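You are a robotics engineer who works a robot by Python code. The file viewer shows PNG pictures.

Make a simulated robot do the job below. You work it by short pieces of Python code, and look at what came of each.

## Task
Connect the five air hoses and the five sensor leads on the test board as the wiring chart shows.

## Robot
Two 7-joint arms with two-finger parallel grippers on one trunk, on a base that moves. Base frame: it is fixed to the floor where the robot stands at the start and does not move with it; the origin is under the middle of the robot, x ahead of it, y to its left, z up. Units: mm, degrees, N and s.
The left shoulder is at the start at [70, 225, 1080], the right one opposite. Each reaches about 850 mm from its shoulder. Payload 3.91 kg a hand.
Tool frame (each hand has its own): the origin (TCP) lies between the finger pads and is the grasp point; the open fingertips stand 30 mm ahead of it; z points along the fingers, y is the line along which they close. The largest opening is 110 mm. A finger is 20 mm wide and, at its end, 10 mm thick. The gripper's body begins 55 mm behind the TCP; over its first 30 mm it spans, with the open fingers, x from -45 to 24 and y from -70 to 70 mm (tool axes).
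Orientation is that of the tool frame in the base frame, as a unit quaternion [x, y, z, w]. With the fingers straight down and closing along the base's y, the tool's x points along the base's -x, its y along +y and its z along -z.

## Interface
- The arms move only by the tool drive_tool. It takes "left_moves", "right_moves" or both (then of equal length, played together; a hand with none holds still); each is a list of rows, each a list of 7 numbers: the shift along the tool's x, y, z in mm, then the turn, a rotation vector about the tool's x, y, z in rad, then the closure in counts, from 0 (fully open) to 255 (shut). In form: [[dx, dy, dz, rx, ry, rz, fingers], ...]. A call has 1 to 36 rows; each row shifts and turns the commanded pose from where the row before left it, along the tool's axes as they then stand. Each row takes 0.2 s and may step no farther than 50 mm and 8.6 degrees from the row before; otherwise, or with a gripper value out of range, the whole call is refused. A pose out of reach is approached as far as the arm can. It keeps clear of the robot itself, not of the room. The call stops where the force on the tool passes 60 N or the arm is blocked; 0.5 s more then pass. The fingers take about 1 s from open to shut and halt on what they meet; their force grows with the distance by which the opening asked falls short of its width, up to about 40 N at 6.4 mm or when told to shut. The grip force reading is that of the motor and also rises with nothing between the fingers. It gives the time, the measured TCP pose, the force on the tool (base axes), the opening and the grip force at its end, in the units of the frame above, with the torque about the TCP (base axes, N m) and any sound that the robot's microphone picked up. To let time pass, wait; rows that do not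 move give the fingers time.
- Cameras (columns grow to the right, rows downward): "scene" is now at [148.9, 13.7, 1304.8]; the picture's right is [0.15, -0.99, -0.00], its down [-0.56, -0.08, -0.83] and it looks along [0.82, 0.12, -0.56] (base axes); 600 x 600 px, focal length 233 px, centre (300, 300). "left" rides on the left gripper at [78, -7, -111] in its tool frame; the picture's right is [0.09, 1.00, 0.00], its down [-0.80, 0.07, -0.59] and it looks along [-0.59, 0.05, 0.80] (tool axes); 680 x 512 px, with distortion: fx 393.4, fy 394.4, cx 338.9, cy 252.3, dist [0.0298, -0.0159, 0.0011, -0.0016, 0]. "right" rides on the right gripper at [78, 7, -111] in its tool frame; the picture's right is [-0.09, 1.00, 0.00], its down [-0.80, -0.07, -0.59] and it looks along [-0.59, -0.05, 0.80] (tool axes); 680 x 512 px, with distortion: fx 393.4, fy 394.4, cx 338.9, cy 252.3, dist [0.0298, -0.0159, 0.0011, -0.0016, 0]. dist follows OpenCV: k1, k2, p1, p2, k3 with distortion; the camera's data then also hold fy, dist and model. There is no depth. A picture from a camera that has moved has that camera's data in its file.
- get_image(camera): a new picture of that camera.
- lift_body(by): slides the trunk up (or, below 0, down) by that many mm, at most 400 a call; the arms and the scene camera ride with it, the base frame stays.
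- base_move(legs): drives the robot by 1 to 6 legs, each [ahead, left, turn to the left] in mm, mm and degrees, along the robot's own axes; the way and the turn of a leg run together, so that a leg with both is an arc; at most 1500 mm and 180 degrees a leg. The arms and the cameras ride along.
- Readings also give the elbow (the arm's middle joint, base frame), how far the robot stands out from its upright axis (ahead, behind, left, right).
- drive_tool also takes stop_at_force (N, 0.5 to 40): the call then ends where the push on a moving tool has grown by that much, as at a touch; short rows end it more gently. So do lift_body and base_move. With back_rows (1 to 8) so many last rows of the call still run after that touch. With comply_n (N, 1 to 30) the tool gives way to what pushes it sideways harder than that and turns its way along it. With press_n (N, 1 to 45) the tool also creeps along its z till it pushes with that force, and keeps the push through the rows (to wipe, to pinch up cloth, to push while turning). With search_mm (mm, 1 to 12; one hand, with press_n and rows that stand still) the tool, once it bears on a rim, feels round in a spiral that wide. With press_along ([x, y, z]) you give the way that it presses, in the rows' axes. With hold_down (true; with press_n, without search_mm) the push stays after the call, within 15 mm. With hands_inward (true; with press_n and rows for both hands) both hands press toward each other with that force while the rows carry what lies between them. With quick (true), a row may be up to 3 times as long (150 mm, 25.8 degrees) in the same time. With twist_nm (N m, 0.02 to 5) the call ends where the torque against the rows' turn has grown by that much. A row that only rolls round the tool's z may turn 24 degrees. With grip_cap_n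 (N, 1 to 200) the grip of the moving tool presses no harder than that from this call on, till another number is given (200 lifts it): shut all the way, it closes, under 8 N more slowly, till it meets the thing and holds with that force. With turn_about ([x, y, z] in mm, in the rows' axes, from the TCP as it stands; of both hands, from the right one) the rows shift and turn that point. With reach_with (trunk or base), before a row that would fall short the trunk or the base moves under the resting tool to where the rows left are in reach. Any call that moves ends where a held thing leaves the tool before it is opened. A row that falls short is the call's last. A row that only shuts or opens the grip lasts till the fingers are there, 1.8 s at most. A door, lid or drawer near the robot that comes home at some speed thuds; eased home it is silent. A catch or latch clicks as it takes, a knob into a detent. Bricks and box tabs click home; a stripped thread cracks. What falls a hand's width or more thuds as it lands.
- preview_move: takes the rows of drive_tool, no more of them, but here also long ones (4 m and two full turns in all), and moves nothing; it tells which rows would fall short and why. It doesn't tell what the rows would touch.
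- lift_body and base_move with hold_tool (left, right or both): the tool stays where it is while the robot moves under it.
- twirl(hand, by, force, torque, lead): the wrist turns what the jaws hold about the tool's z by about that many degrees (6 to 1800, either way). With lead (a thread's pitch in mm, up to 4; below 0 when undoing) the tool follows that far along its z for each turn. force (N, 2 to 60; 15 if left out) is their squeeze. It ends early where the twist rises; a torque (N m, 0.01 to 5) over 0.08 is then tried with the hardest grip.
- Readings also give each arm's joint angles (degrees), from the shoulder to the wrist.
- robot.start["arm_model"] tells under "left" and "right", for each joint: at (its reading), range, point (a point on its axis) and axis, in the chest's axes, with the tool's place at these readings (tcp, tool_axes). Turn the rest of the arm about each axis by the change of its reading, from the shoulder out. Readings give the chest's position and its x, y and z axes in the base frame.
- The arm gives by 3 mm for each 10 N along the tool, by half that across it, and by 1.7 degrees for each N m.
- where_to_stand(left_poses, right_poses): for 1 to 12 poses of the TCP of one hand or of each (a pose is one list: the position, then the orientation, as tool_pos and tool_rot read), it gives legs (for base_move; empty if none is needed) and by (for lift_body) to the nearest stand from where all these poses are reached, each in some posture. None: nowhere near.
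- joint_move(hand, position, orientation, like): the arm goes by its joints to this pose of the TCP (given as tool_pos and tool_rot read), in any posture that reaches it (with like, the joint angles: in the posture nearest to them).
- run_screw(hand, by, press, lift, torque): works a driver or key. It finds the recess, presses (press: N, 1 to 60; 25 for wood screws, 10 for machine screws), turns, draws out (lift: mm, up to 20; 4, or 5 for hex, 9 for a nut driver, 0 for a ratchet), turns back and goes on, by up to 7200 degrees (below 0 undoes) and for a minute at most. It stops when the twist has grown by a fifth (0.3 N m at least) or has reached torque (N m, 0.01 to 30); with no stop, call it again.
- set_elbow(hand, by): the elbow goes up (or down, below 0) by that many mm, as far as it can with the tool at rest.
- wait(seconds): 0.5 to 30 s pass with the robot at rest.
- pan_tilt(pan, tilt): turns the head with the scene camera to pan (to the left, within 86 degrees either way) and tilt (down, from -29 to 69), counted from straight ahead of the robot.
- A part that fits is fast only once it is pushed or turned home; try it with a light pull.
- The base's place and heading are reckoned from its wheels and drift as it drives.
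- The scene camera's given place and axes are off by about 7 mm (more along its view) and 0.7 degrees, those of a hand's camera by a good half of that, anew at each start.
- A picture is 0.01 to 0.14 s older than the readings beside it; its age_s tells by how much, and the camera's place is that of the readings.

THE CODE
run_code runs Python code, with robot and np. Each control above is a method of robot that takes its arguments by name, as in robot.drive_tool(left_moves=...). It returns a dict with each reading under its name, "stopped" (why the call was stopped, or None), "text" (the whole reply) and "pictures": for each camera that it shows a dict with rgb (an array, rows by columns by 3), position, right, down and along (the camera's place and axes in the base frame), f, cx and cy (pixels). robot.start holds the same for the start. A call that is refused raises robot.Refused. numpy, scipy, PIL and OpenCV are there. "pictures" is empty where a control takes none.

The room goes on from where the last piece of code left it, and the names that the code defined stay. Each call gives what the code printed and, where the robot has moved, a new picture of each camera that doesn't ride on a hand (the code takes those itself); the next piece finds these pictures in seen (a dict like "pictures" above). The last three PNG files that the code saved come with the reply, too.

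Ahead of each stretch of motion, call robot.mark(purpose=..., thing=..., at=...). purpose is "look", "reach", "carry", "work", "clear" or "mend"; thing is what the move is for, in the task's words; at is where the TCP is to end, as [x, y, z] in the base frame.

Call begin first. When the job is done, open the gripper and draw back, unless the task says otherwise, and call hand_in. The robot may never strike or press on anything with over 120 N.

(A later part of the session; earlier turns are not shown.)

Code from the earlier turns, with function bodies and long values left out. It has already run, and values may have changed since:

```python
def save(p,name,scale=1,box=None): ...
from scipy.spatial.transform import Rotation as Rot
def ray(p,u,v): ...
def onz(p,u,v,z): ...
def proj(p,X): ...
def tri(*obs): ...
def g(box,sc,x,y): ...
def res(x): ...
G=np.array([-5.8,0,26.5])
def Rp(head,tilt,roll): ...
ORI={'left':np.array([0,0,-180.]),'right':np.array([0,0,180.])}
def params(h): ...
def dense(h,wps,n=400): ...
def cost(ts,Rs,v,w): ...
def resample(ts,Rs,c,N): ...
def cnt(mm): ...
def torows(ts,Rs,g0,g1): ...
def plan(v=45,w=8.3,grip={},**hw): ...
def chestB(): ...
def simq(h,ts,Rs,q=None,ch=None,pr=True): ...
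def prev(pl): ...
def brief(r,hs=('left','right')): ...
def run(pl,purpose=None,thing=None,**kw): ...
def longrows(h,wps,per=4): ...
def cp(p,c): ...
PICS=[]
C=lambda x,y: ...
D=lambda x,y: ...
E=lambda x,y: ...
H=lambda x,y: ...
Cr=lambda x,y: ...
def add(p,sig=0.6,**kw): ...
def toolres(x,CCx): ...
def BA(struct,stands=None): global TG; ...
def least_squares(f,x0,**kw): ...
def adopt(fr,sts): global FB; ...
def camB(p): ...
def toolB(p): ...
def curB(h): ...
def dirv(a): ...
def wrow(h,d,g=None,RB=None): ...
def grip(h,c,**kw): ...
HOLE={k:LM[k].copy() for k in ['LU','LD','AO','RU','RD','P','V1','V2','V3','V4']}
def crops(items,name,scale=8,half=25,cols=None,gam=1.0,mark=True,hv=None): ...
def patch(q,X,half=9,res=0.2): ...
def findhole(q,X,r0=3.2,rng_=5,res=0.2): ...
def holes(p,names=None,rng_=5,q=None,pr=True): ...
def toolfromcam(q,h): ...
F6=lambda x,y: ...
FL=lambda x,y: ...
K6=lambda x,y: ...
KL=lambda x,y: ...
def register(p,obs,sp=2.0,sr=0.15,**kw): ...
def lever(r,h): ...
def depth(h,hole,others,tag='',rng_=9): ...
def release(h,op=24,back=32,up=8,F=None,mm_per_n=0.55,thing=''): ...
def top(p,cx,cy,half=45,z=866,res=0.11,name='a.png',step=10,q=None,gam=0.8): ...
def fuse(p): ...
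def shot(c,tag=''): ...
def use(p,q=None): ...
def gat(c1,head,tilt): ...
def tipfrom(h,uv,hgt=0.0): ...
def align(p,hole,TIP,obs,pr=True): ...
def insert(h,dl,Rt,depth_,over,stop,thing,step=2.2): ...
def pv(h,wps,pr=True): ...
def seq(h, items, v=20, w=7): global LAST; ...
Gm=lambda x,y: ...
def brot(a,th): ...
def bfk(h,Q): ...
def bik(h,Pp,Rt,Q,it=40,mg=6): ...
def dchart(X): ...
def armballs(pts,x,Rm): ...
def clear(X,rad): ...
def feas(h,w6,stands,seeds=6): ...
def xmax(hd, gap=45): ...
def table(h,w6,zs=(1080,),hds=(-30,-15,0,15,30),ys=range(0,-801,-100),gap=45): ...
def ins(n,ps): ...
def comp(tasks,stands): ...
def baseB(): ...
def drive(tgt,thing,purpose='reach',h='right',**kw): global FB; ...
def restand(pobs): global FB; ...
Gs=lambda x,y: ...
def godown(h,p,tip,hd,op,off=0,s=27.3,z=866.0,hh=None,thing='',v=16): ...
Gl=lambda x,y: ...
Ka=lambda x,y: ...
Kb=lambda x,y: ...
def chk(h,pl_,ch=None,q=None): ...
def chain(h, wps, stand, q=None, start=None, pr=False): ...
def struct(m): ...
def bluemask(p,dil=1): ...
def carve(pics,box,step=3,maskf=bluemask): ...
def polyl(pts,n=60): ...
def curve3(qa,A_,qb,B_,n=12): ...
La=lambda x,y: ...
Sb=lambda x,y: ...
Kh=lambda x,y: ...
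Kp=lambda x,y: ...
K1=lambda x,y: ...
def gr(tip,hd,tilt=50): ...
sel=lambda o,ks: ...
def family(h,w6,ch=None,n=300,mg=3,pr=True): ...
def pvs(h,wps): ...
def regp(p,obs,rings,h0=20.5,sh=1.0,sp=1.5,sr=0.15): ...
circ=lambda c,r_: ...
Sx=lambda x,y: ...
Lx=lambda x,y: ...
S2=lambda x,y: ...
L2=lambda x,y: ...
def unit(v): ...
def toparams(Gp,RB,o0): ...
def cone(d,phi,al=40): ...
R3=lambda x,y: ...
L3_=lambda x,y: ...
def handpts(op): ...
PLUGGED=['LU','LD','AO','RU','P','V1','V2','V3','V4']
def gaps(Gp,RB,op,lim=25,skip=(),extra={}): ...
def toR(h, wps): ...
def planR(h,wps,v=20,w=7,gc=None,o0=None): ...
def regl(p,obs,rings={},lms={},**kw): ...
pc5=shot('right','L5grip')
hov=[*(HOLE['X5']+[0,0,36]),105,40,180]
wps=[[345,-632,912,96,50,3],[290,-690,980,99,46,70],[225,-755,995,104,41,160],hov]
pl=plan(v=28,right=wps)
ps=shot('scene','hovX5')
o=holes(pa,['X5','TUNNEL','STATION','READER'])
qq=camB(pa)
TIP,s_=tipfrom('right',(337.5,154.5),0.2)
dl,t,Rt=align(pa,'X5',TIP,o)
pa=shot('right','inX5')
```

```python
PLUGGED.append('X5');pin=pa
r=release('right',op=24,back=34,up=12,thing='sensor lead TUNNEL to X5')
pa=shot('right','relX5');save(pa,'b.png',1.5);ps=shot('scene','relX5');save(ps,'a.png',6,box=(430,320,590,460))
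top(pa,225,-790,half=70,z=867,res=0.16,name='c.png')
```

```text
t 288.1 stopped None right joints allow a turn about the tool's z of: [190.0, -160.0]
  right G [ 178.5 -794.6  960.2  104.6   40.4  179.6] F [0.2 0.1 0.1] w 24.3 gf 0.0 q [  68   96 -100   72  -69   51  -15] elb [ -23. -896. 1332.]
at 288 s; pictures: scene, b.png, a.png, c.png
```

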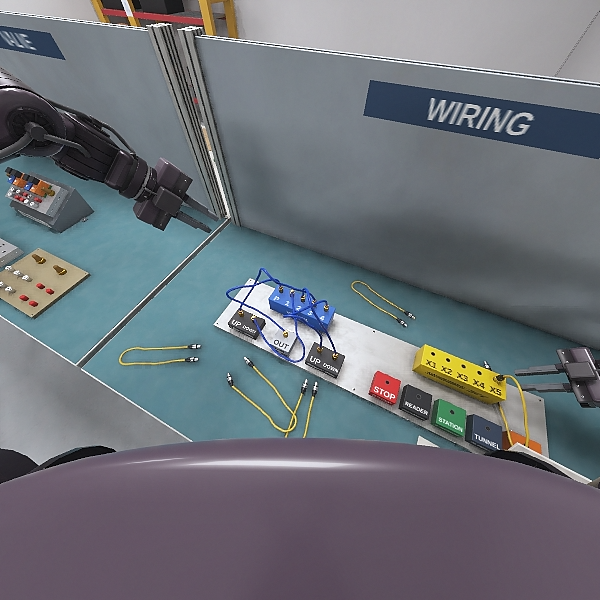

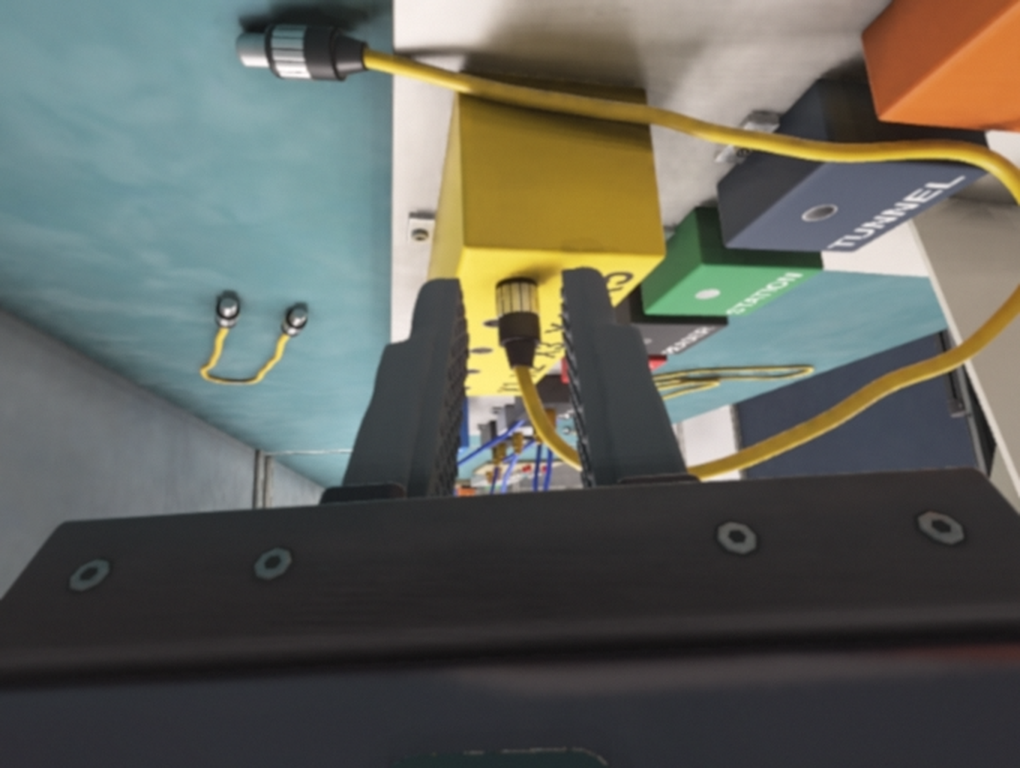

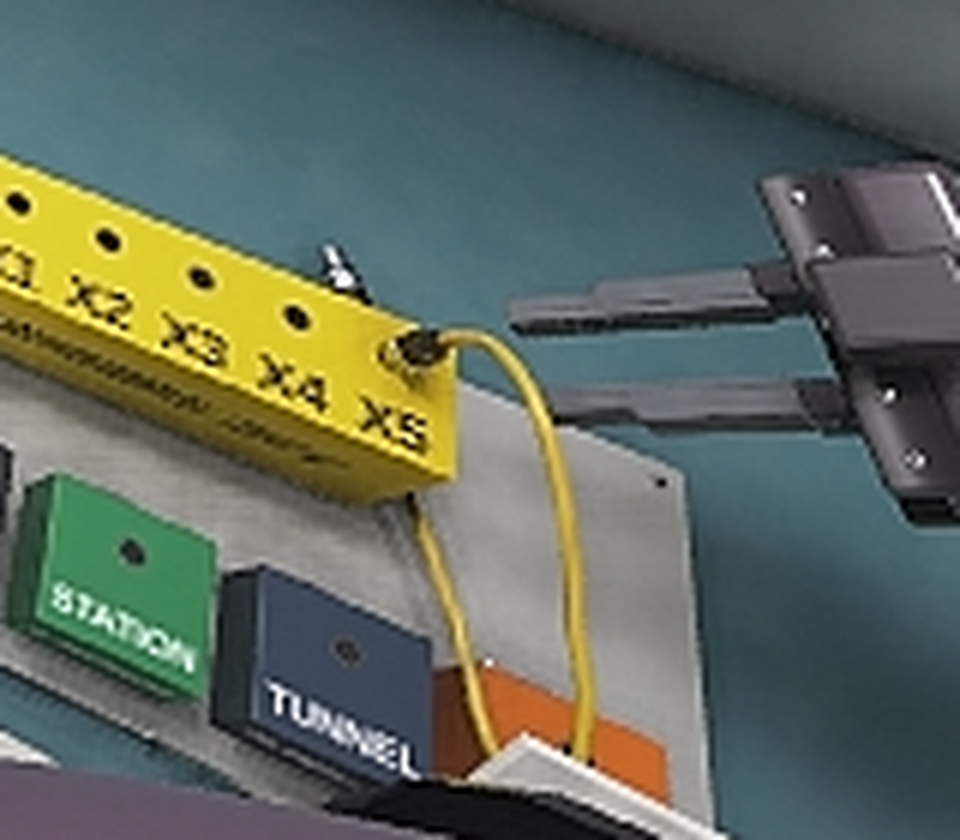

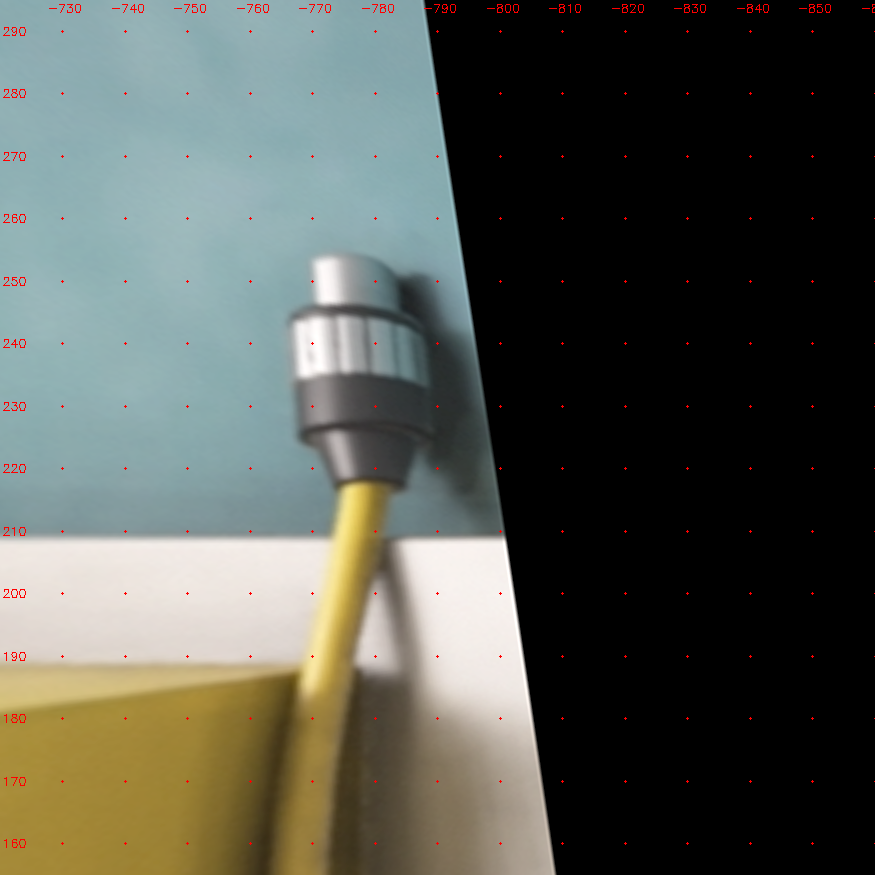

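```python
qr=register(pa,{**holes(pa,['TUNNEL']),'STATION':np.array(H(707,295))});qs=register(ps,holes(ps,['X1','X2','X3','X4','STOP','READER','STATION','TUNNEL'],pr=False))
Sx=lambda x,y:g((430,320),6,x,y)
T,e1=tri((qr,*H(240,47)),(qs,*Sx(328,246)));print(T,e1)
o_,d_=ray(qr,*H(366,58));ss=np.linspace(100,260,1000);X=o_+ss[:,None]*d_;i=np.argmin(np.abs(np.linalg.norm(X-T,axis=1)-40)+(X[:,2]<866)*99);Bo=X[i];print(Bo,unit(T-Bo))
print(onz(qr,*H(240,47),864.5),onz(qr,*H(277,50),866.9),onz(qr,*H(366,58),874))
up=curve3(qs,[Sx(455,340),Sx(490,345),Sx(530,380),Sx(560,470),Sx(575,600),Sx(588,720)],qr,[H(525,385),H(560,455),H(640,485),H(760,452),H(860,400),H(960,355),H(1015,300)],n=7)
```

```text
TUNNEL [-3.2  2.6] 0.26 0.59 | 
reg shift [-0.2   1.32 -2.07] [-0.05 -0.03  0.03] res [-0.1  0.   0.2 -0.1]
reg shift [ 1.36 -0.95 -0.49] [-0.06 -0.02  0.04] res [ 0.1  0.1  0.1  0.  -0.  -0.  -0.  -0.   0.   0.   0.2  0.1 -0.1 -0.1 -0.2 -0.1]
[ 254.45 -775.1   864.59] [1.5, 1.5]
[ 216.59 -785.59  871.96] [ 0.95  0.26 -0.18]
[ 253.02 -776.06  864.5 ] [ 242.14 -779.2   866.9 ] [ 216.5  -787.92  874.  ]
[ 169. -763.  966.] 0.0 [ 151. -768.  991.] 0.0 [ 128. -774.  994.] 0.2 [ 107. -782.  989.] 0.3 [  87. -791.  980.] 0.1 [  67. -799.  971.] 0.1 [  48. -809.  959.] 0.1
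at 288 s; pictures: none, as the robot has not moved
```

```python
T=np.array([254,-777.,864.5]);Bo=np.array([216,-786,873.]);d=unit(T-Bo);Gp=T-26*d;print(d,Gp)
up=np.r_[up,[[171,-763,980]]]
for tl in (0,5,10): print(tl,gaps([231,-782.5,868],Rp(13,tl,0),22,lim=30,extra=dict(up=up)))
for y in (-825,-835,-845):
  for hd in (20,30,40):
    for tl in (30,38): print(y,hd,tl,gaps([229,y,869.5],Rp(hd,tl,0),18,lim=15,extra=dict(up=up)))
ORI['right']=params('right')[3:]
wps=[[215,-815,975,85,28,120],[236,-790,930,25,6,10],[231,-782.5,905,13,2,0],[231,-782.5,868,13,2,0],[230,-838,868,28,4,0],[229,-838,869.5,28,36,0]]
lg=pv('right',wps)
```

```text
[ 0.95  0.23 -0.21] [ 229.28 -782.86  870.03]
0 f+1/table 4 f-1/table 4 body/plugX5 8 f-1/board 12 body/up 13 body/yel 18 f+1/board 19
5 body/plugX5 0 f+1/table 4 f-1/table 4 body/up 5 f-1/board 12 body/yel 14 f+1/board 19 wrist/up 22 f-1/yel 26
10 body/plugX5 0 f+1/table 4 f-1/table 4 body/up 4 body/yel 10 f-1/board 11 wrist/up 17 f+1/board 18 f-1/yel 21 f-1/plugX5 28
-825 20 30 body/yel -3 body/plugX5 1 f+1/table 4 f-1/table 4 f-1/board 5 body/up 6 f+1/board 14
-825 20 38 body/yel -7 body/plugX5 2 f+1/table 4 f-1/table 4 f-1/board 5 body/up 6 f+1/board 12
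-825 30 30 body/yel 3 f-1/board 3 f+1/table 4 f-1/table 4 body/plugX5 5 body/up 11
-825 30 38 f-1/board 2 f+1/table 4 f-1/table 4 body/yel 6 body/plugX5 7 f+1/board 14
-825 40 30 f-1/board 2 f+1/table 4 f-1/table 4 body/plugX5 10 body/yel 13
-825 40 38 f-1/board 1 f+1/table 4 f-1/table 4 body/yel 14
-835 20 30 body/yel 1 f+1/table 4 f-1/table 4 f-1/board 5 body/plugX5 11 f+1/board 14 body/up 15
-835 20 38 body/yel 2 f+1/table 4 f-1/table 4 f-1/board 5 body/plugX5 10 f+1/board 12
-835 30 30 f-1/board 3 f+1/table 4 f-1/table 4 body/yel 12 body/plugX5 13
-835 30 38 f-1/board 2 f+1/table 4 f-1/table 4 body/yel 11 f+1/board 14
-835 40 30 f-1/board 2 f+1/table 4 f-1/table 4
-835 40 38 f-1/board 1 f+1/table 4 f-1/table 4
-845 20 30 f+1/table 4 f-1/table 4 f-1/board 5 body/yel 9 f+1/board 14
-845 20 38 f+1/table 4 f-1/table 4 f-1/board 5 body/yel 9 f+1/board 12
-845 30 30 f-1/board 3 f+1/table 4 f-1/table 4
-845 30 38 f-1/board 2 f+1/table 4 f-1/table 4 f+1/board 14
-845 40 30 f-1/board 2 f+1/table 4 f-1/table 4
-845 40 38 f-1/board 1 f+1/table 4 f-1/table 4
every row is in reach
  right 0 [ 67.  95. -99.  72. -69.  51. -15.] e0 elb [ -24. -895. 1330.] wr [ 215. -935. 1121.]
  right 5 [ 63.  99. -92.  77. -64.  45. -29.] e0 elb [ -41. -902. 1342.] wr [ 216. -934. 1145.]
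  right 10 [ 60. 104. -87.  84. -56.  37. -43.] e0 elb [ -59. -907. 1358.] wr [ 211. -921. 1164.]
  right 15 [ 56. 107. -84.  93. -50.  26. -57.] e0 elb [ -71. -909. 1371.] wr [ 203. -889. 1172.]
  right 20 [ 51. 105. -79.  99. -49.  11. -72.] e0 elb [ -59. -905. 1371.] wr [ 204. -842. 1166.]
  right 25 [ 45.  90. -76.  91. -58.  -2. -76.] e0 elb [   1. -883. 1318.] wr [ 229. -783. 1100.]
  right 30 [ 39.  97. -81.  90. -38.   6. -96.] e0 elb [ -23. -894. 1344.] wr [ 202. -853. 1083.]
  right 35 [ 33. 103. -98.  96.   9.   9. -93.] e0 elb [ -44. -900. 1369.] wr [ 128. -892. 1053.]
  right 36 [  32.  103. -100.   95.   13.    9.  -92.] e0 elb [ -43. -900. 1368.] wr [ 121. -896. 1048.]
at 288 s; pictures: scene
```

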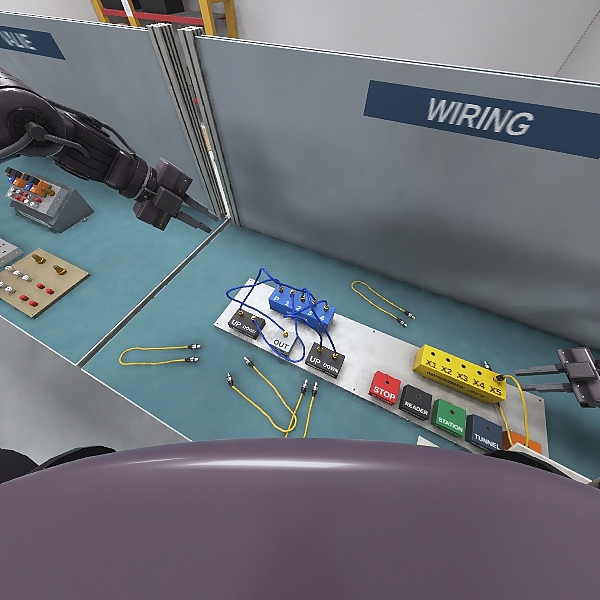

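```python
wps=[[218,-812,972,85,26,120],[240,-788,935,25,0,12],[234,-782,905,13,-6,0]]
pl=plan(v=30,grip={'right':cnt(23)},right=wps);prev(pl);lg=chk('right',pl['right'])
print([gaps(t+Rm@G,Rm,23,lim=15,extra=dict(up=up)) for t,Rm in zip(pl['right']['ts'],pl['right']['Rs'].as_matrix())])
r=run(pl,'reach','sensor lead TUNNEL to X5')
pb=shot('right','L5b');save(pb,'b.png',1.5);top(pb,235,-782,half=45,z=868)
```

```text
15 rows; every row is in reach
right min clear 68 at row 15 of 16 ik err 0 margin 10 end q [ 54.  84. -76.  83. -74.  -0. -78.] elb [  22. -868. 1303.]
['', '', '', '', '', '', '', '', '', '', '', '', '', '', '', '']
t 291.6 stopped None right joints allow a turn about the tool's z of: [250.0, -90.0]
  right G [ 233.3 -784.3  904.4   15.4   -6.2    2.5] F [ 0.1 -1.2 -0.5] w 24.3 gf 0.1 q [ 66  84 -90  84 -72   1 -78] elb [  22. -866. 1310.]
at 292 s; pictures: scene, b.png, a.png
```

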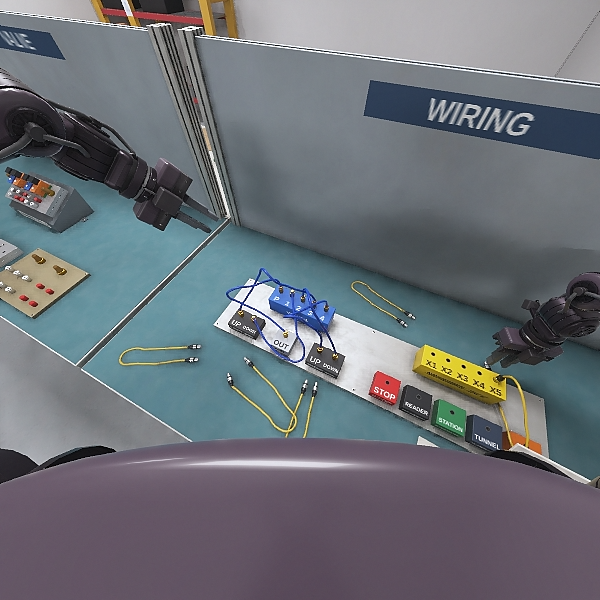

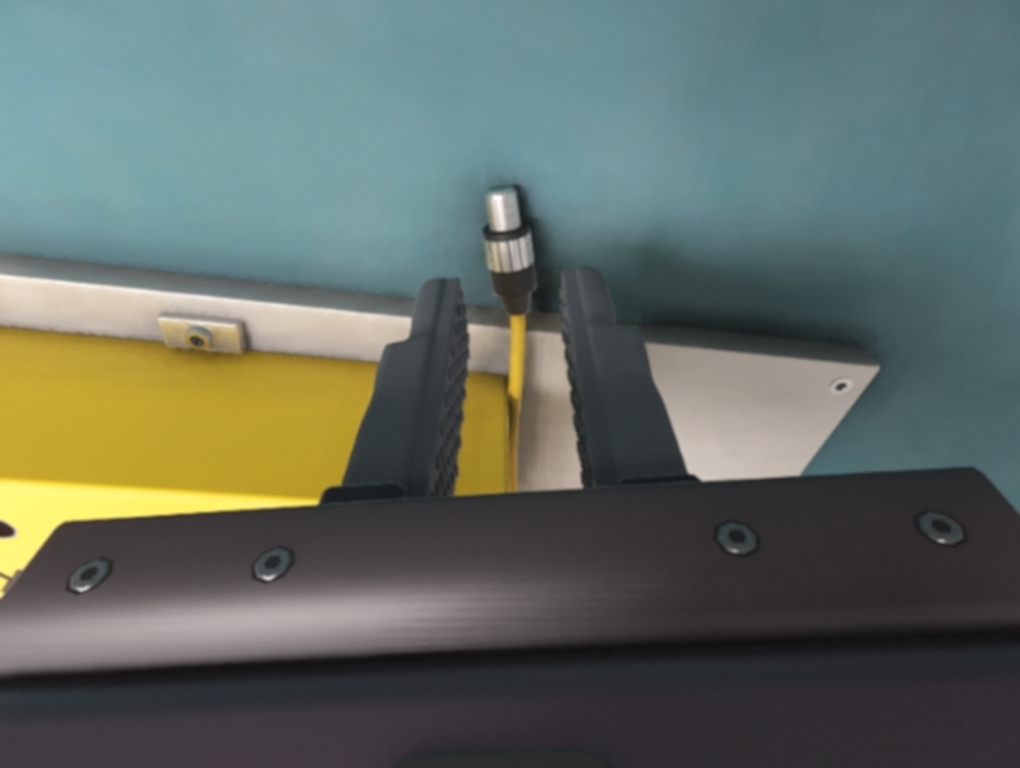

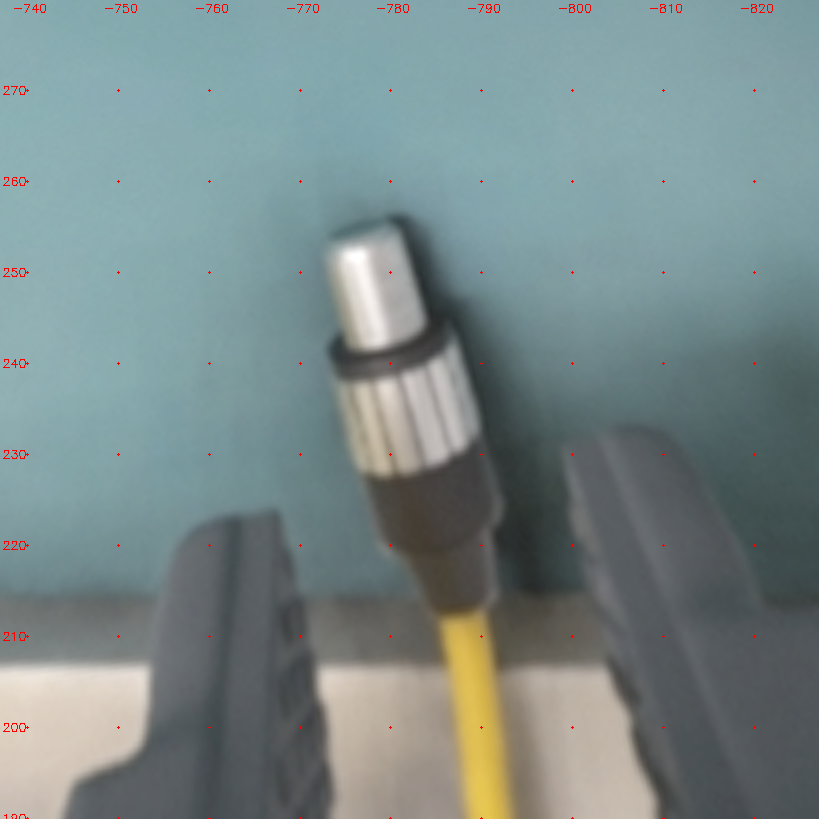

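```python
use(pb);ORI['right']=np.array([15,-6,0.])
pl=plan(v=16,right=[[229,-783.8,885,15,-6,0],[228.5,-783.8,867.5,15,-6,0]]);r=run(pl,'reach','sensor lead TUNNEL to X5')
p1=shot('right','L5b1')
r=grip('right',255)
pl=plan(v=18,right=[[232,-805,869.5,20,-6,0],[238,-842,868,28,-4,0]]);r=run(pl,'carry','sensor lead TUNNEL to X5')
p2=shot('right','L5b2')
pl=seq('right',[cnt(19),([[239,-841.5,868.5,28,37,0]],None)],v=20,w=8);r=run(pl,'reach','sensor lead TUNNEL to X5')
p3=shot('right','L5b3');crops([(p1,(340,205)),(p2,(340,205)),(p3,(340,205)),(pc5,(340,205))],'a.png',3,45,gam=0.8,mark=False,hv=85);save(p3,'b.png',1.5)
```

```text
t 292.8 stopped None right joints allow a turn about the tool's z of: [250.0, -90.0]
  right G [ 228.  -785.   867.3   15.8   -5.9    1. ] F [ 0.5 -1.  -0.7] w 24.3 gf 0.1 q [ 62  82 -92  82 -65   1 -79] elb [  24. -862. 1300.]
t 293.5 stopped None right joints allow a turn about the tool's z of: [250.0, -90.0]
  right G [ 228.7 -784.2  867.6   14.3   -5.9   -0.6] F [-0.3 -0.3  0. ] w 12.3 gf 39.7 q [ 62  82 -92  82 -65   1 -79] elb [  28. -863. 1301.]
t 295.2 stopped None right joints allow a turn about the tool's z of: [270.0, -70.0]
  right G [ 237.4 -841.   866.7   25.    -4.2   -3.1] F [ 0.8 -0.9  0. ] w 12.3 gf 40.0 q [  61   85  -93   76  -62    4 -100] elb [  16. -872. 1309.]
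t 302.1 stopped None right joints allow a turn about the tool's z of: [320.0, -80.0]
  right G [ 241.1 -842.5  869.3   27.9   37.    -0.3] F [-0.3 -0.4  0.4] w 19.3 gf 0.0 q [  51  103 -114   93    9   11  -96] elb [ -58. -906. 1355.]
at 302 s; pictures: scene, a.png, b.png
```

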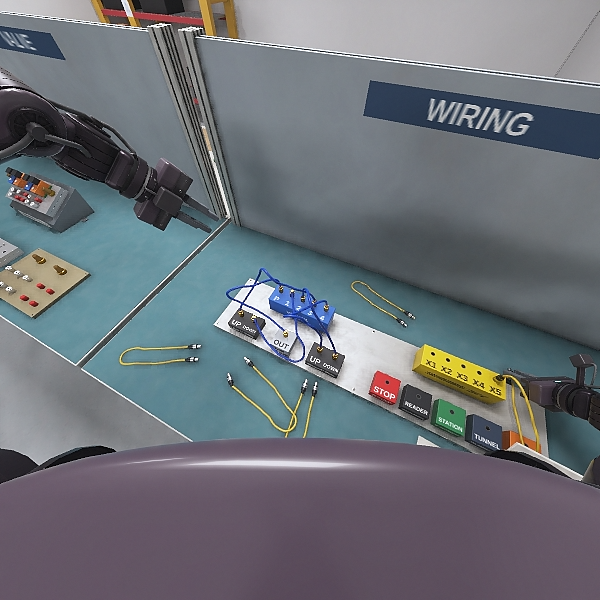

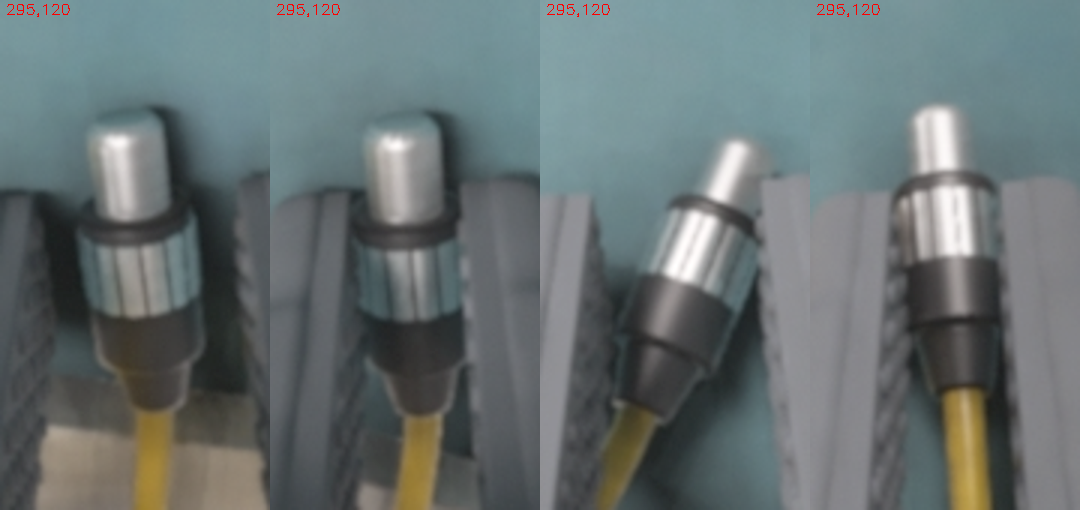

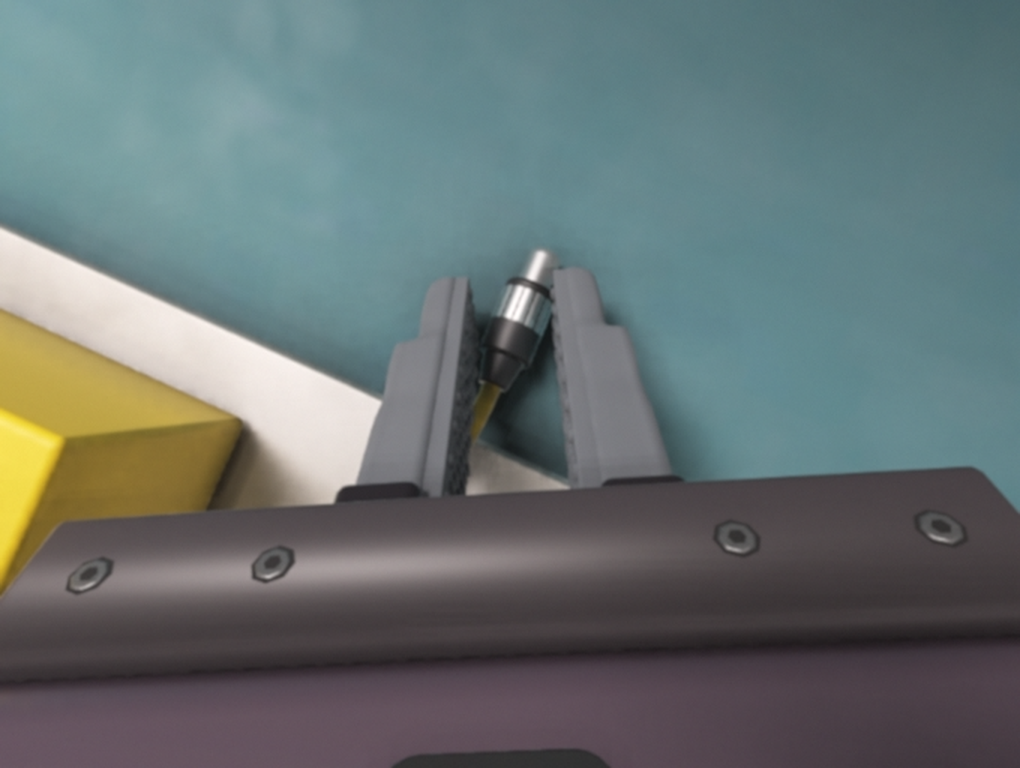

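```python
q=camB(p3);T=onz(q,362,166.5,864.8);print(T)
for zb in (867,870,873,876): Bo=onz(q,328,256.5,zb);print(zb,Bo.round(1),np.linalg.norm(T-Bo).round(1),np.degrees(np.arctan2(*(T-Bo)[1::-1])).round(1))
q5=camB(pc5);print('ref',np.linalg.norm(onz(q5,*g((305,143),6,200,70),866)-onz(q5,*g((305,143),6,247,640),866)))
for y in (-845,-852,-858):
  for hd in (8,14,20): print(y,hd,gaps([236,y,867.5],Rp(hd,41,0),19,lim=15))
```

```text
[ 263.62 -840.27  864.8 ]
867 [ 225.5 -842.7  867. ] 38.3 3.6
870 [ 225.6 -842.9  870. ] 38.5 3.9
873 [ 225.7 -843.1  873. ] 38.9 4.3
876 [ 225.8 -843.3  876. ] 39.6 4.6
ref 39.66639691899245
-845 8 body/yel -3 f+1/table 2 f-1/table 2 f-1/board 10 body/plugX5 13 f+1/board 14
-845 14 body/yel 1 f+1/table 2 f-1/table 2 f-1/board 8
-845 20 f+1/table 2 f-1/table 2 f-1/board 6 body/yel 8
-852 8 body/yel 2 f+1/table 2 f-1/table 2 f-1/board 10 f+1/board 14
-852 14 f+1/table 2 f-1/table 2 f-1/board 8 body/yel 8
-852 20 f+1/table 2 f-1/table 2 f-1/board 6
-858 8 f+1/table 2 f-1/table 2 body/yel 8 f-1/board 10 f+1/board 14
-858 14 f+1/table 2 f-1/table 2 f-1/board 8 body/yel 14
-858 20 f+1/table 2 f-1/table 2 f-1/board 6
at 302 s; pictures: none, as the robot has not moved
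```

```python
use(p3)
pl=plan(v=12,w=6,right=[[236.3,-853,868,14,41,0]]);r=run(pl,'reach','sensor lead TUNNEL to X5')
p4=shot('right','L5b4');crops([(p3,(340,205)),(p4,(340,205)),(pc5,(340,205))],'a.png',4,45,gam=0.8,mark=False,hv=75)
```

```text
t 303.2 stopped None right joints allow a turn about the tool's z of: [300.0, -90.0]
  right G [ 235.1 -853.4  867.8   14.7   41.     0.5] F [ 0.3  0.3 -0.8] w 19.5 gf 0.0 q [  52  103 -120   97   19   -1  -86] elb [ -60. -905. 1356.]
at 303 s; pictures: scene, a.png
```

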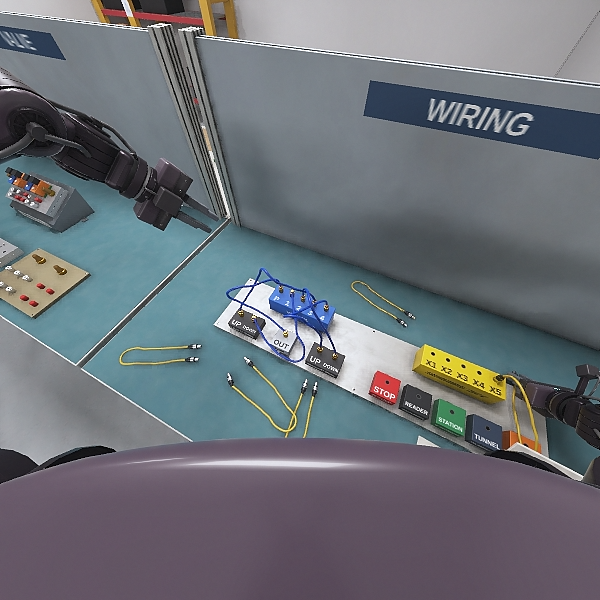

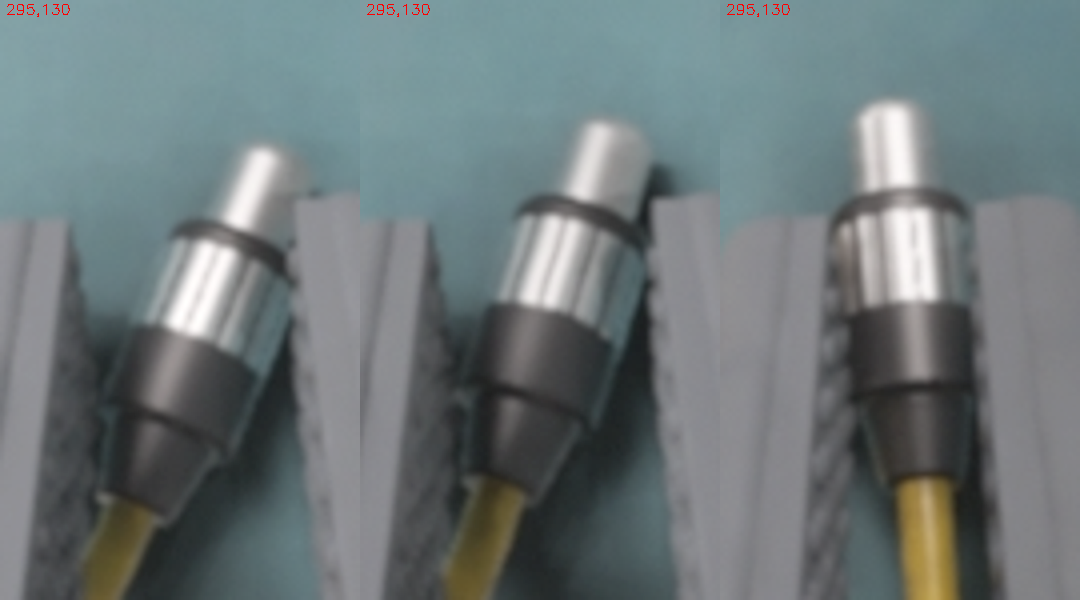

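```python
r=grip('right',255);p5=shot('right','L5b5');crops([(p5,(340,205)),(pc5,(340,205))],'a.png',6,35,gam=0.7,mark=False,hv=62)
```

```text
t 304.1 stopped None right joints allow a turn about the tool's z of: [300.0, -90.0]
  right G [ 234.3 -853.   868.6   14.7   41.     0.5] F [-0.7 -0.1  0.8] w 11.9 gf 40.4 q [  52  103 -120   97   18   -1  -86] elb [ -60. -905. 1356.]
at 305 s; pictures: scene, a.png
```

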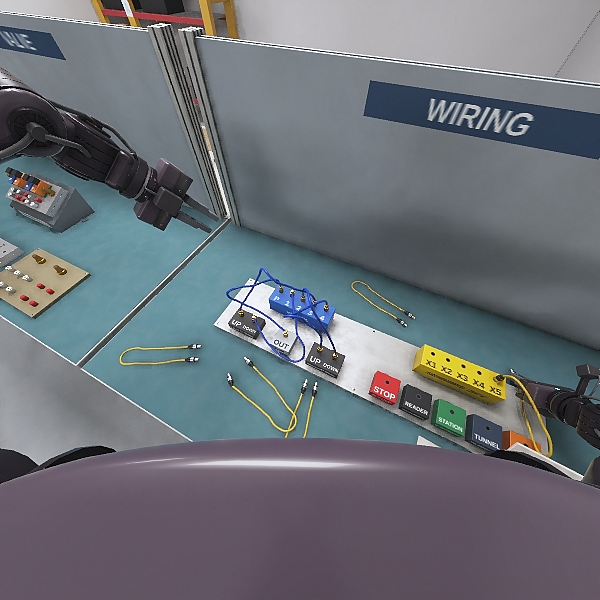

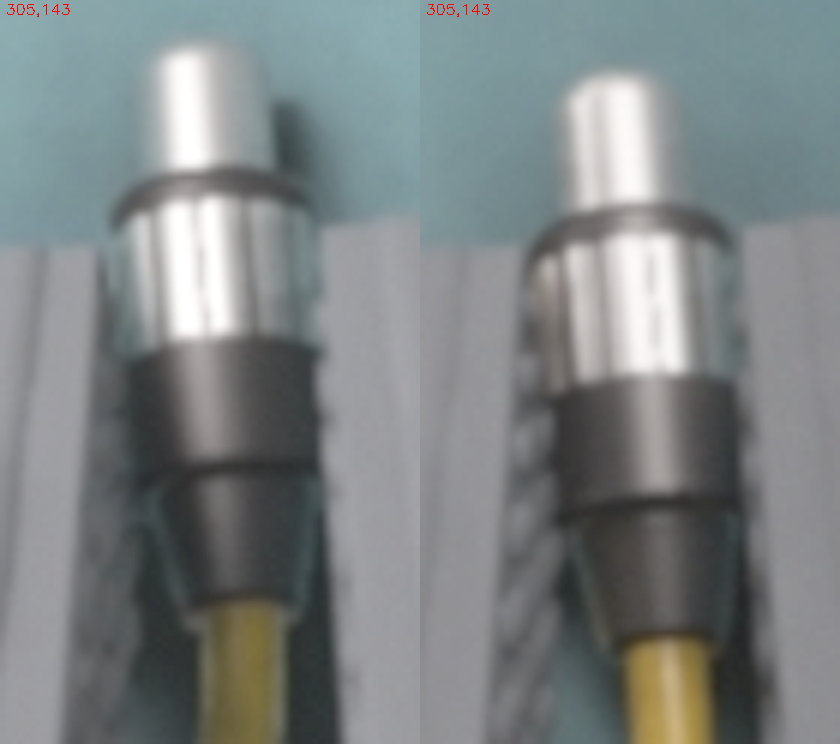

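```python
Rf=Rp(112,40,180);t0,R0=curB('right')
from scipy.spatial.transform import Slerp
sl=Slerp([0,1],Rot.from_matrix(np.array([R0,Rf])));Rs_=lambda s:sl(s).as_matrix()
hovG=HOLE['TUNNEL']+[0,0,38]
W=[([232,-856,900],Rs_(0.05)),([205,-855,965],Rs_(0.5)),([140,-822,990],Rs_(0.95))]
pl=planR('right',W+[(hovG+[15,-8,22],Rf),(hovG,Rf)],v=26,w=8,o0=[112,40,180]);prev(pl);lg=chk('right',pl['right'])
print([gaps(t+Rm@G,Rm,13,lim=20) for t,Rm in zip(pl['right']['ts'],pl['right']['Rs'].as_matrix())])
pl=planR('right',W,v=26,w=8,o0=[110,40,175]);r=run(pl,'carry','sensor lead TUNNEL to X5')
pa=shot('right','c');save(pa,'b.png',1.5);ps=shot('scene','c');save(ps,'a.png',4,box=(380,280,600,480))
```

```text
20 rows; every row is in reach
right min clear 1 at row 0 of 21 ik err 0 margin 13 end q [ 46. 110. -96. 100. -45.  46.  -6.] elb [ -79. -908. 1387.]
['f+1/table 3 f-1/table 3 f-1/board 8 body/yel 10 f+1/board 13', 'body/yel 14 f+1/table 15 f-1/table 15 f-1/board 16', '', '', '', '', '', '', '', '', '', '', '', '', '', '', '', '', '', '', '']
t 308.0 stopped None right joints allow a turn about the tool's z of: [200.0, -240.0]
  right G [ 140.5 -820.9  990.   111.1   36.3  175.4] F [-0.8  0.2  0. ] w 12.6 gf 40.1 q [ 52 103 -83  80 -74  48 -26] elb [ -53. -902. 1366.]
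at 308 s; pictures: scene, b.png, a.png
```

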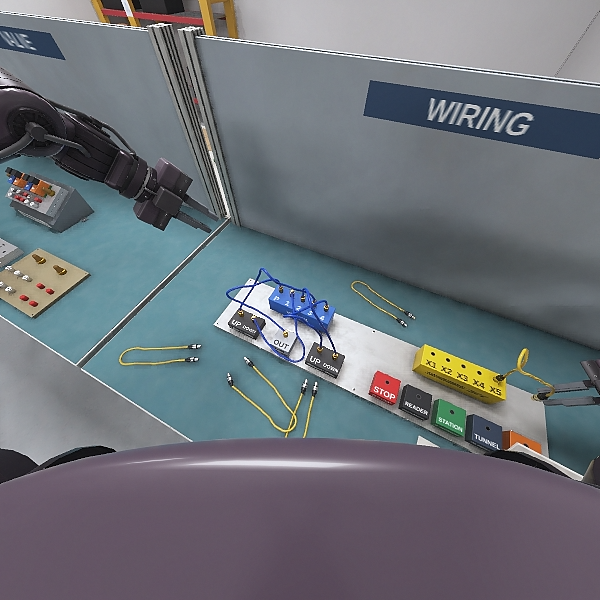

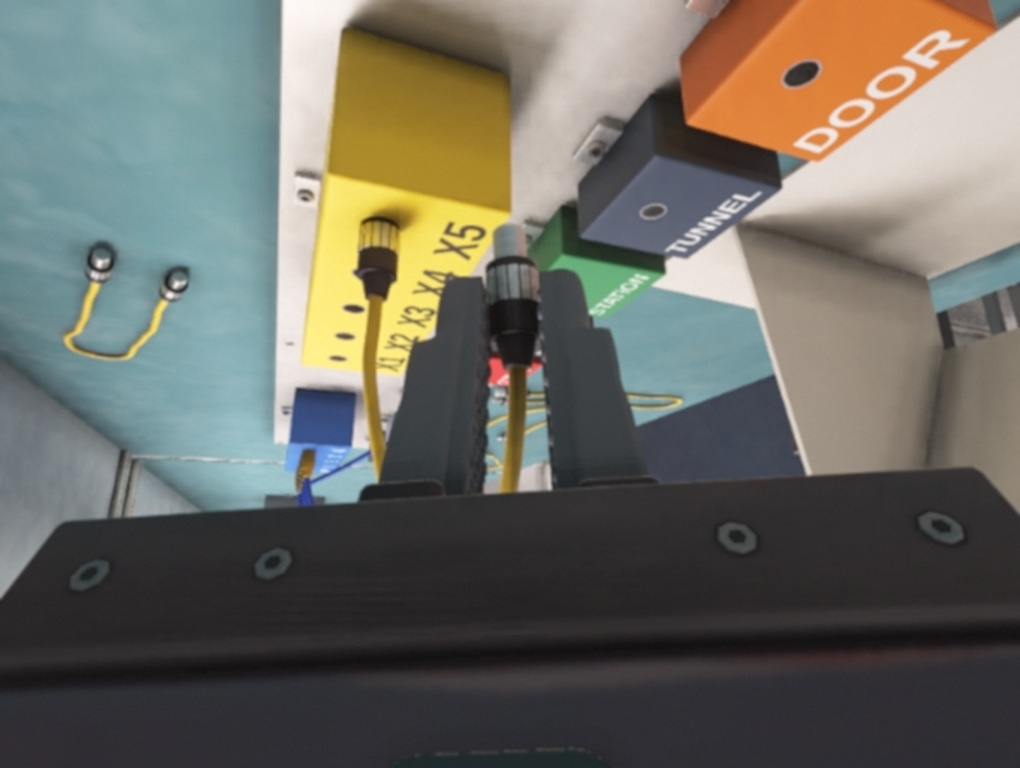

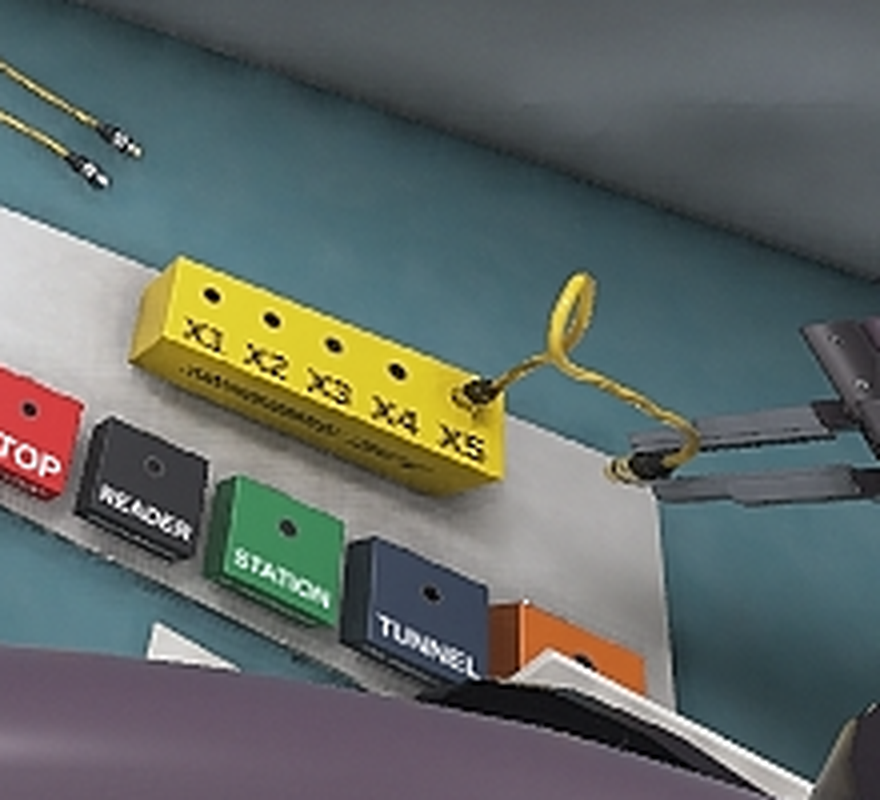

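```python
pl=planR('right',[(hovG+[16,-8,20],Rf),(hovG,Rf)],v=24,w=8,o0=[112,40,180]);r=run(pl,'carry','sensor lead TUNNEL to X5')
pa=shot('right','hovTUN');save(pa,'b.png',1.5);ps=shot('scene','c');save(ps,'a.png',4,box=(380,280,600,480))
o=holes(pa,['TUNNEL','STATION','READER','X4','X3','X2','X1']);crops([(pa,(340,185))],'c.png',6,35,gam=0.7,mark=False,hv=70)
```

```text
t 309.7 stopped None right joints allow a turn about the tool's z of: [190.0, -220.0]
  right G [  57.3 -766.2  939.   112.2   39.9  179.9] F [-0.8  0.2  0.1] w 12.6 gf 40.4 q [  56  110 -102  100  -51   44  -10] elb [ -91. -911. 1378.]
TUNNEL [-1.1  0.6] 0.65 0.77 | STATION [ 0.  -0.6] 0.12 0.21 | READER [-1.3  1.2] 0.10 0.24 | X4 [-0.8  1.7] 0.43 0.70 | X3 [-0.8  1.9] 0.39 0.65 | X2 [-0.7  2.2] 0.31 0.61 | X1 [-0.5  2.6] 0.24 0.58 |
at 310 s; pictures: scene, b.png, a.png, c.png
```

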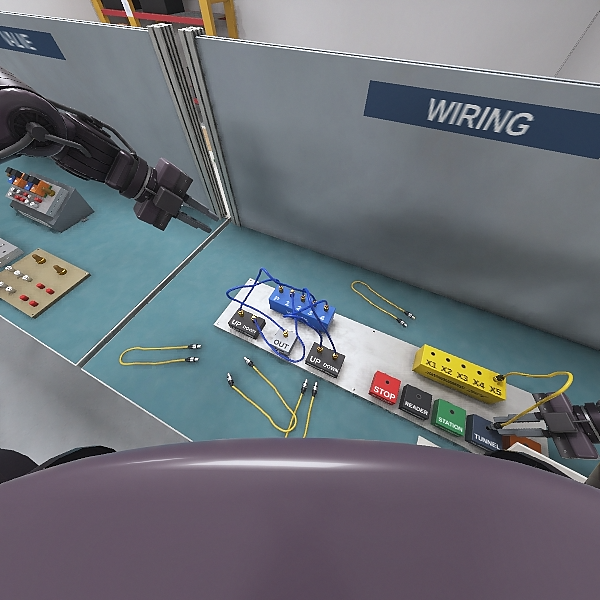

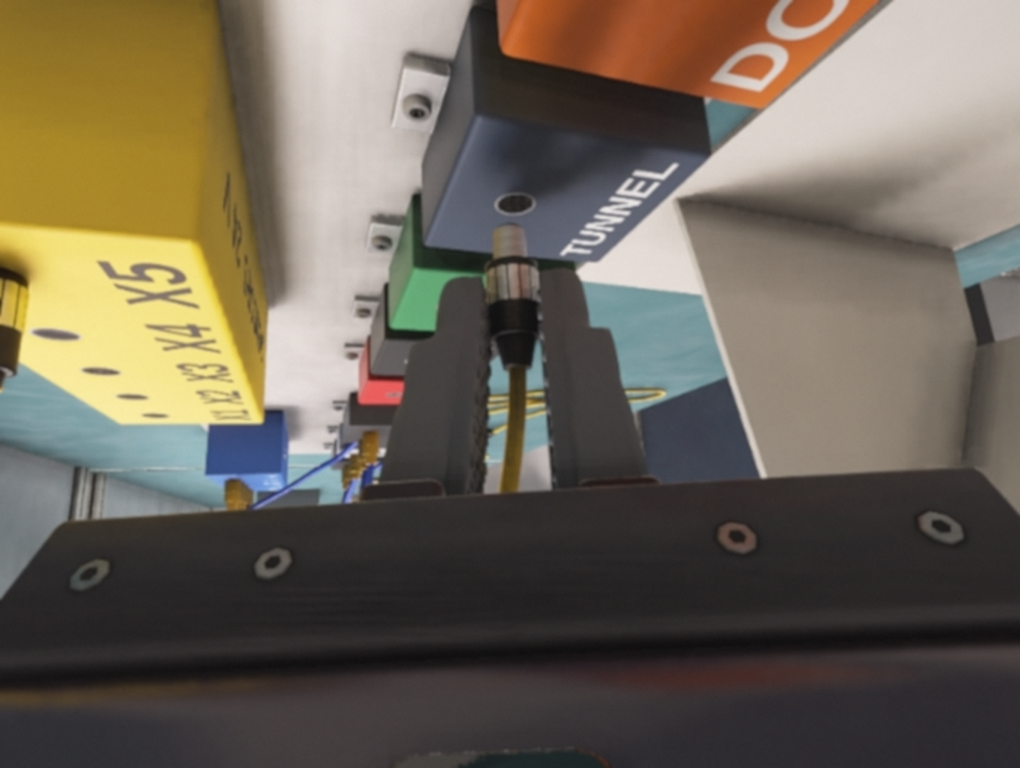

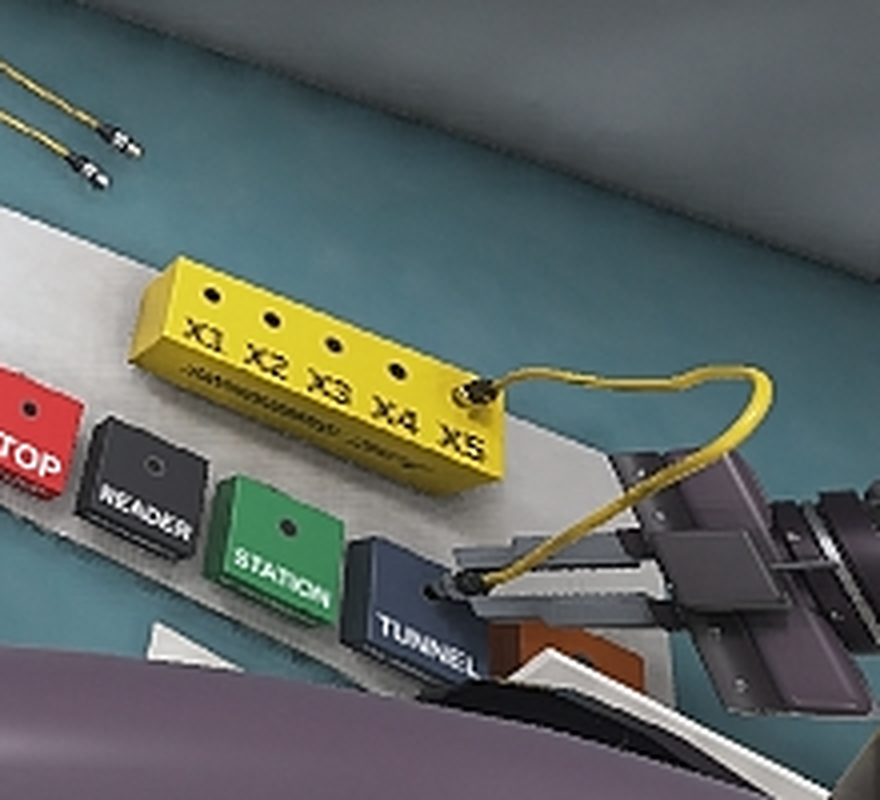

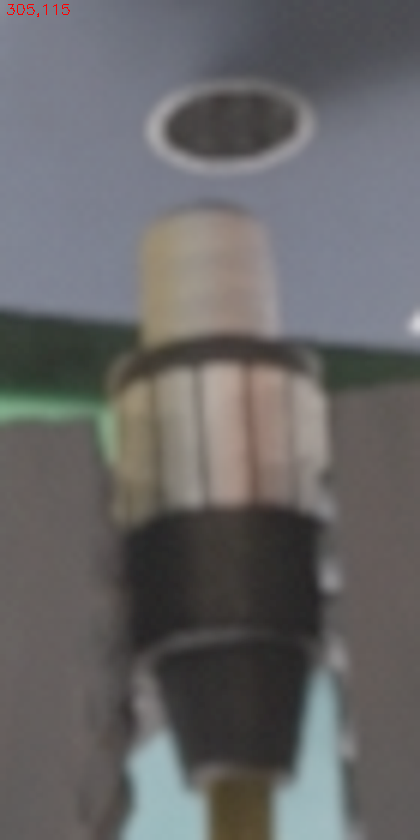

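```python
def edgearc(p,u0,v0,hw=15,dv=6,sgn=-1):
    a=np.asarray(p['rgb']).astype(float).mean(2);us=np.arange(int(round(u0))-hw,int(round(u0))+hw+1);vs=[]
    for u in us:
        c=a[int(v0)-dv:int(v0)+dv+1,u];dd=sgn*np.diff(c);i=int(np.argmax(dd[1:-1]))+1;w=np.clip(dd[i-1:i+2],0,None);vs.append(int(v0)-dv+0.5+(w@np.arange(i-1,i+2))/w.sum())
    return us,np.array(vs)
def sag(p,u0,v0,R_=17.8,**kw):
    us,vs=edgearc(p,u0,v0,**kw);x=us-u0;A_=np.c_[np.ones(len(x)),x,-np.sqrt(R_**2-x**2)]
    s=least_squares(lambda c:A_@c-vs,np.linalg.lstsq(A_,vs,rcond=None)[0],loss='soft_l1',f_scale=0.2)
    return 'centre v %.1f slope %.3f angle %.1f rms %.2f'%(s.x[0],s.x[1],np.degrees(np.arcsin(s.x[2])),np.std(s.fun))
px5=[p for p in PICS if p['tag']=='hovX5' and p['cam']=='right'][-1]
print('ref grip',sag(pc5,341.3,205));print('ref hov ',sag(px5,341,205.5));print('now grip',sag(p5,341,199));print('now hov ',sag(pa,341.3,199.5))
print('ref grip',sag(pc5,340,183,sgn=1,dv=4,hw=13));print('ref hov ',sag(px5,340,182,sgn=1,dv=4,hw=13));print('now grip',sag(p5,340,176,sgn=1,dv=4,hw=13));print('now hov ',sag(pa,340.5,176,sgn=1,dv=4,hw=13))
crops([(px5,(340,200)),(pa,(340,194))],'a.png',9,26,gam=0.6,mark=False,hv=54)
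```

```text
ref grip centre v 210.2 slope -0.082 angle 18.2 rms 0.18
ref hov  centre v 210.2 slope -0.098 angle 17.9 rms 0.19
now grip centre v 204.4 slope -0.085 angle 19.8 rms 0.22
now hov  centre v 203.8 slope -0.073 angle 17.6 rms 1.39
ref grip centre v 189.4 slope -0.078 angle 25.7 rms 0.22
ref hov  centre v 189.3 slope -0.082 angle 25.9 rms 0.22
now grip centre v 182.7 slope -0.074 angle 23.8 rms 0.19
now hov  centre v 182.3 slope -0.057 angle 22.8 rms 0.12
at 310 s; pictures: a.png
```

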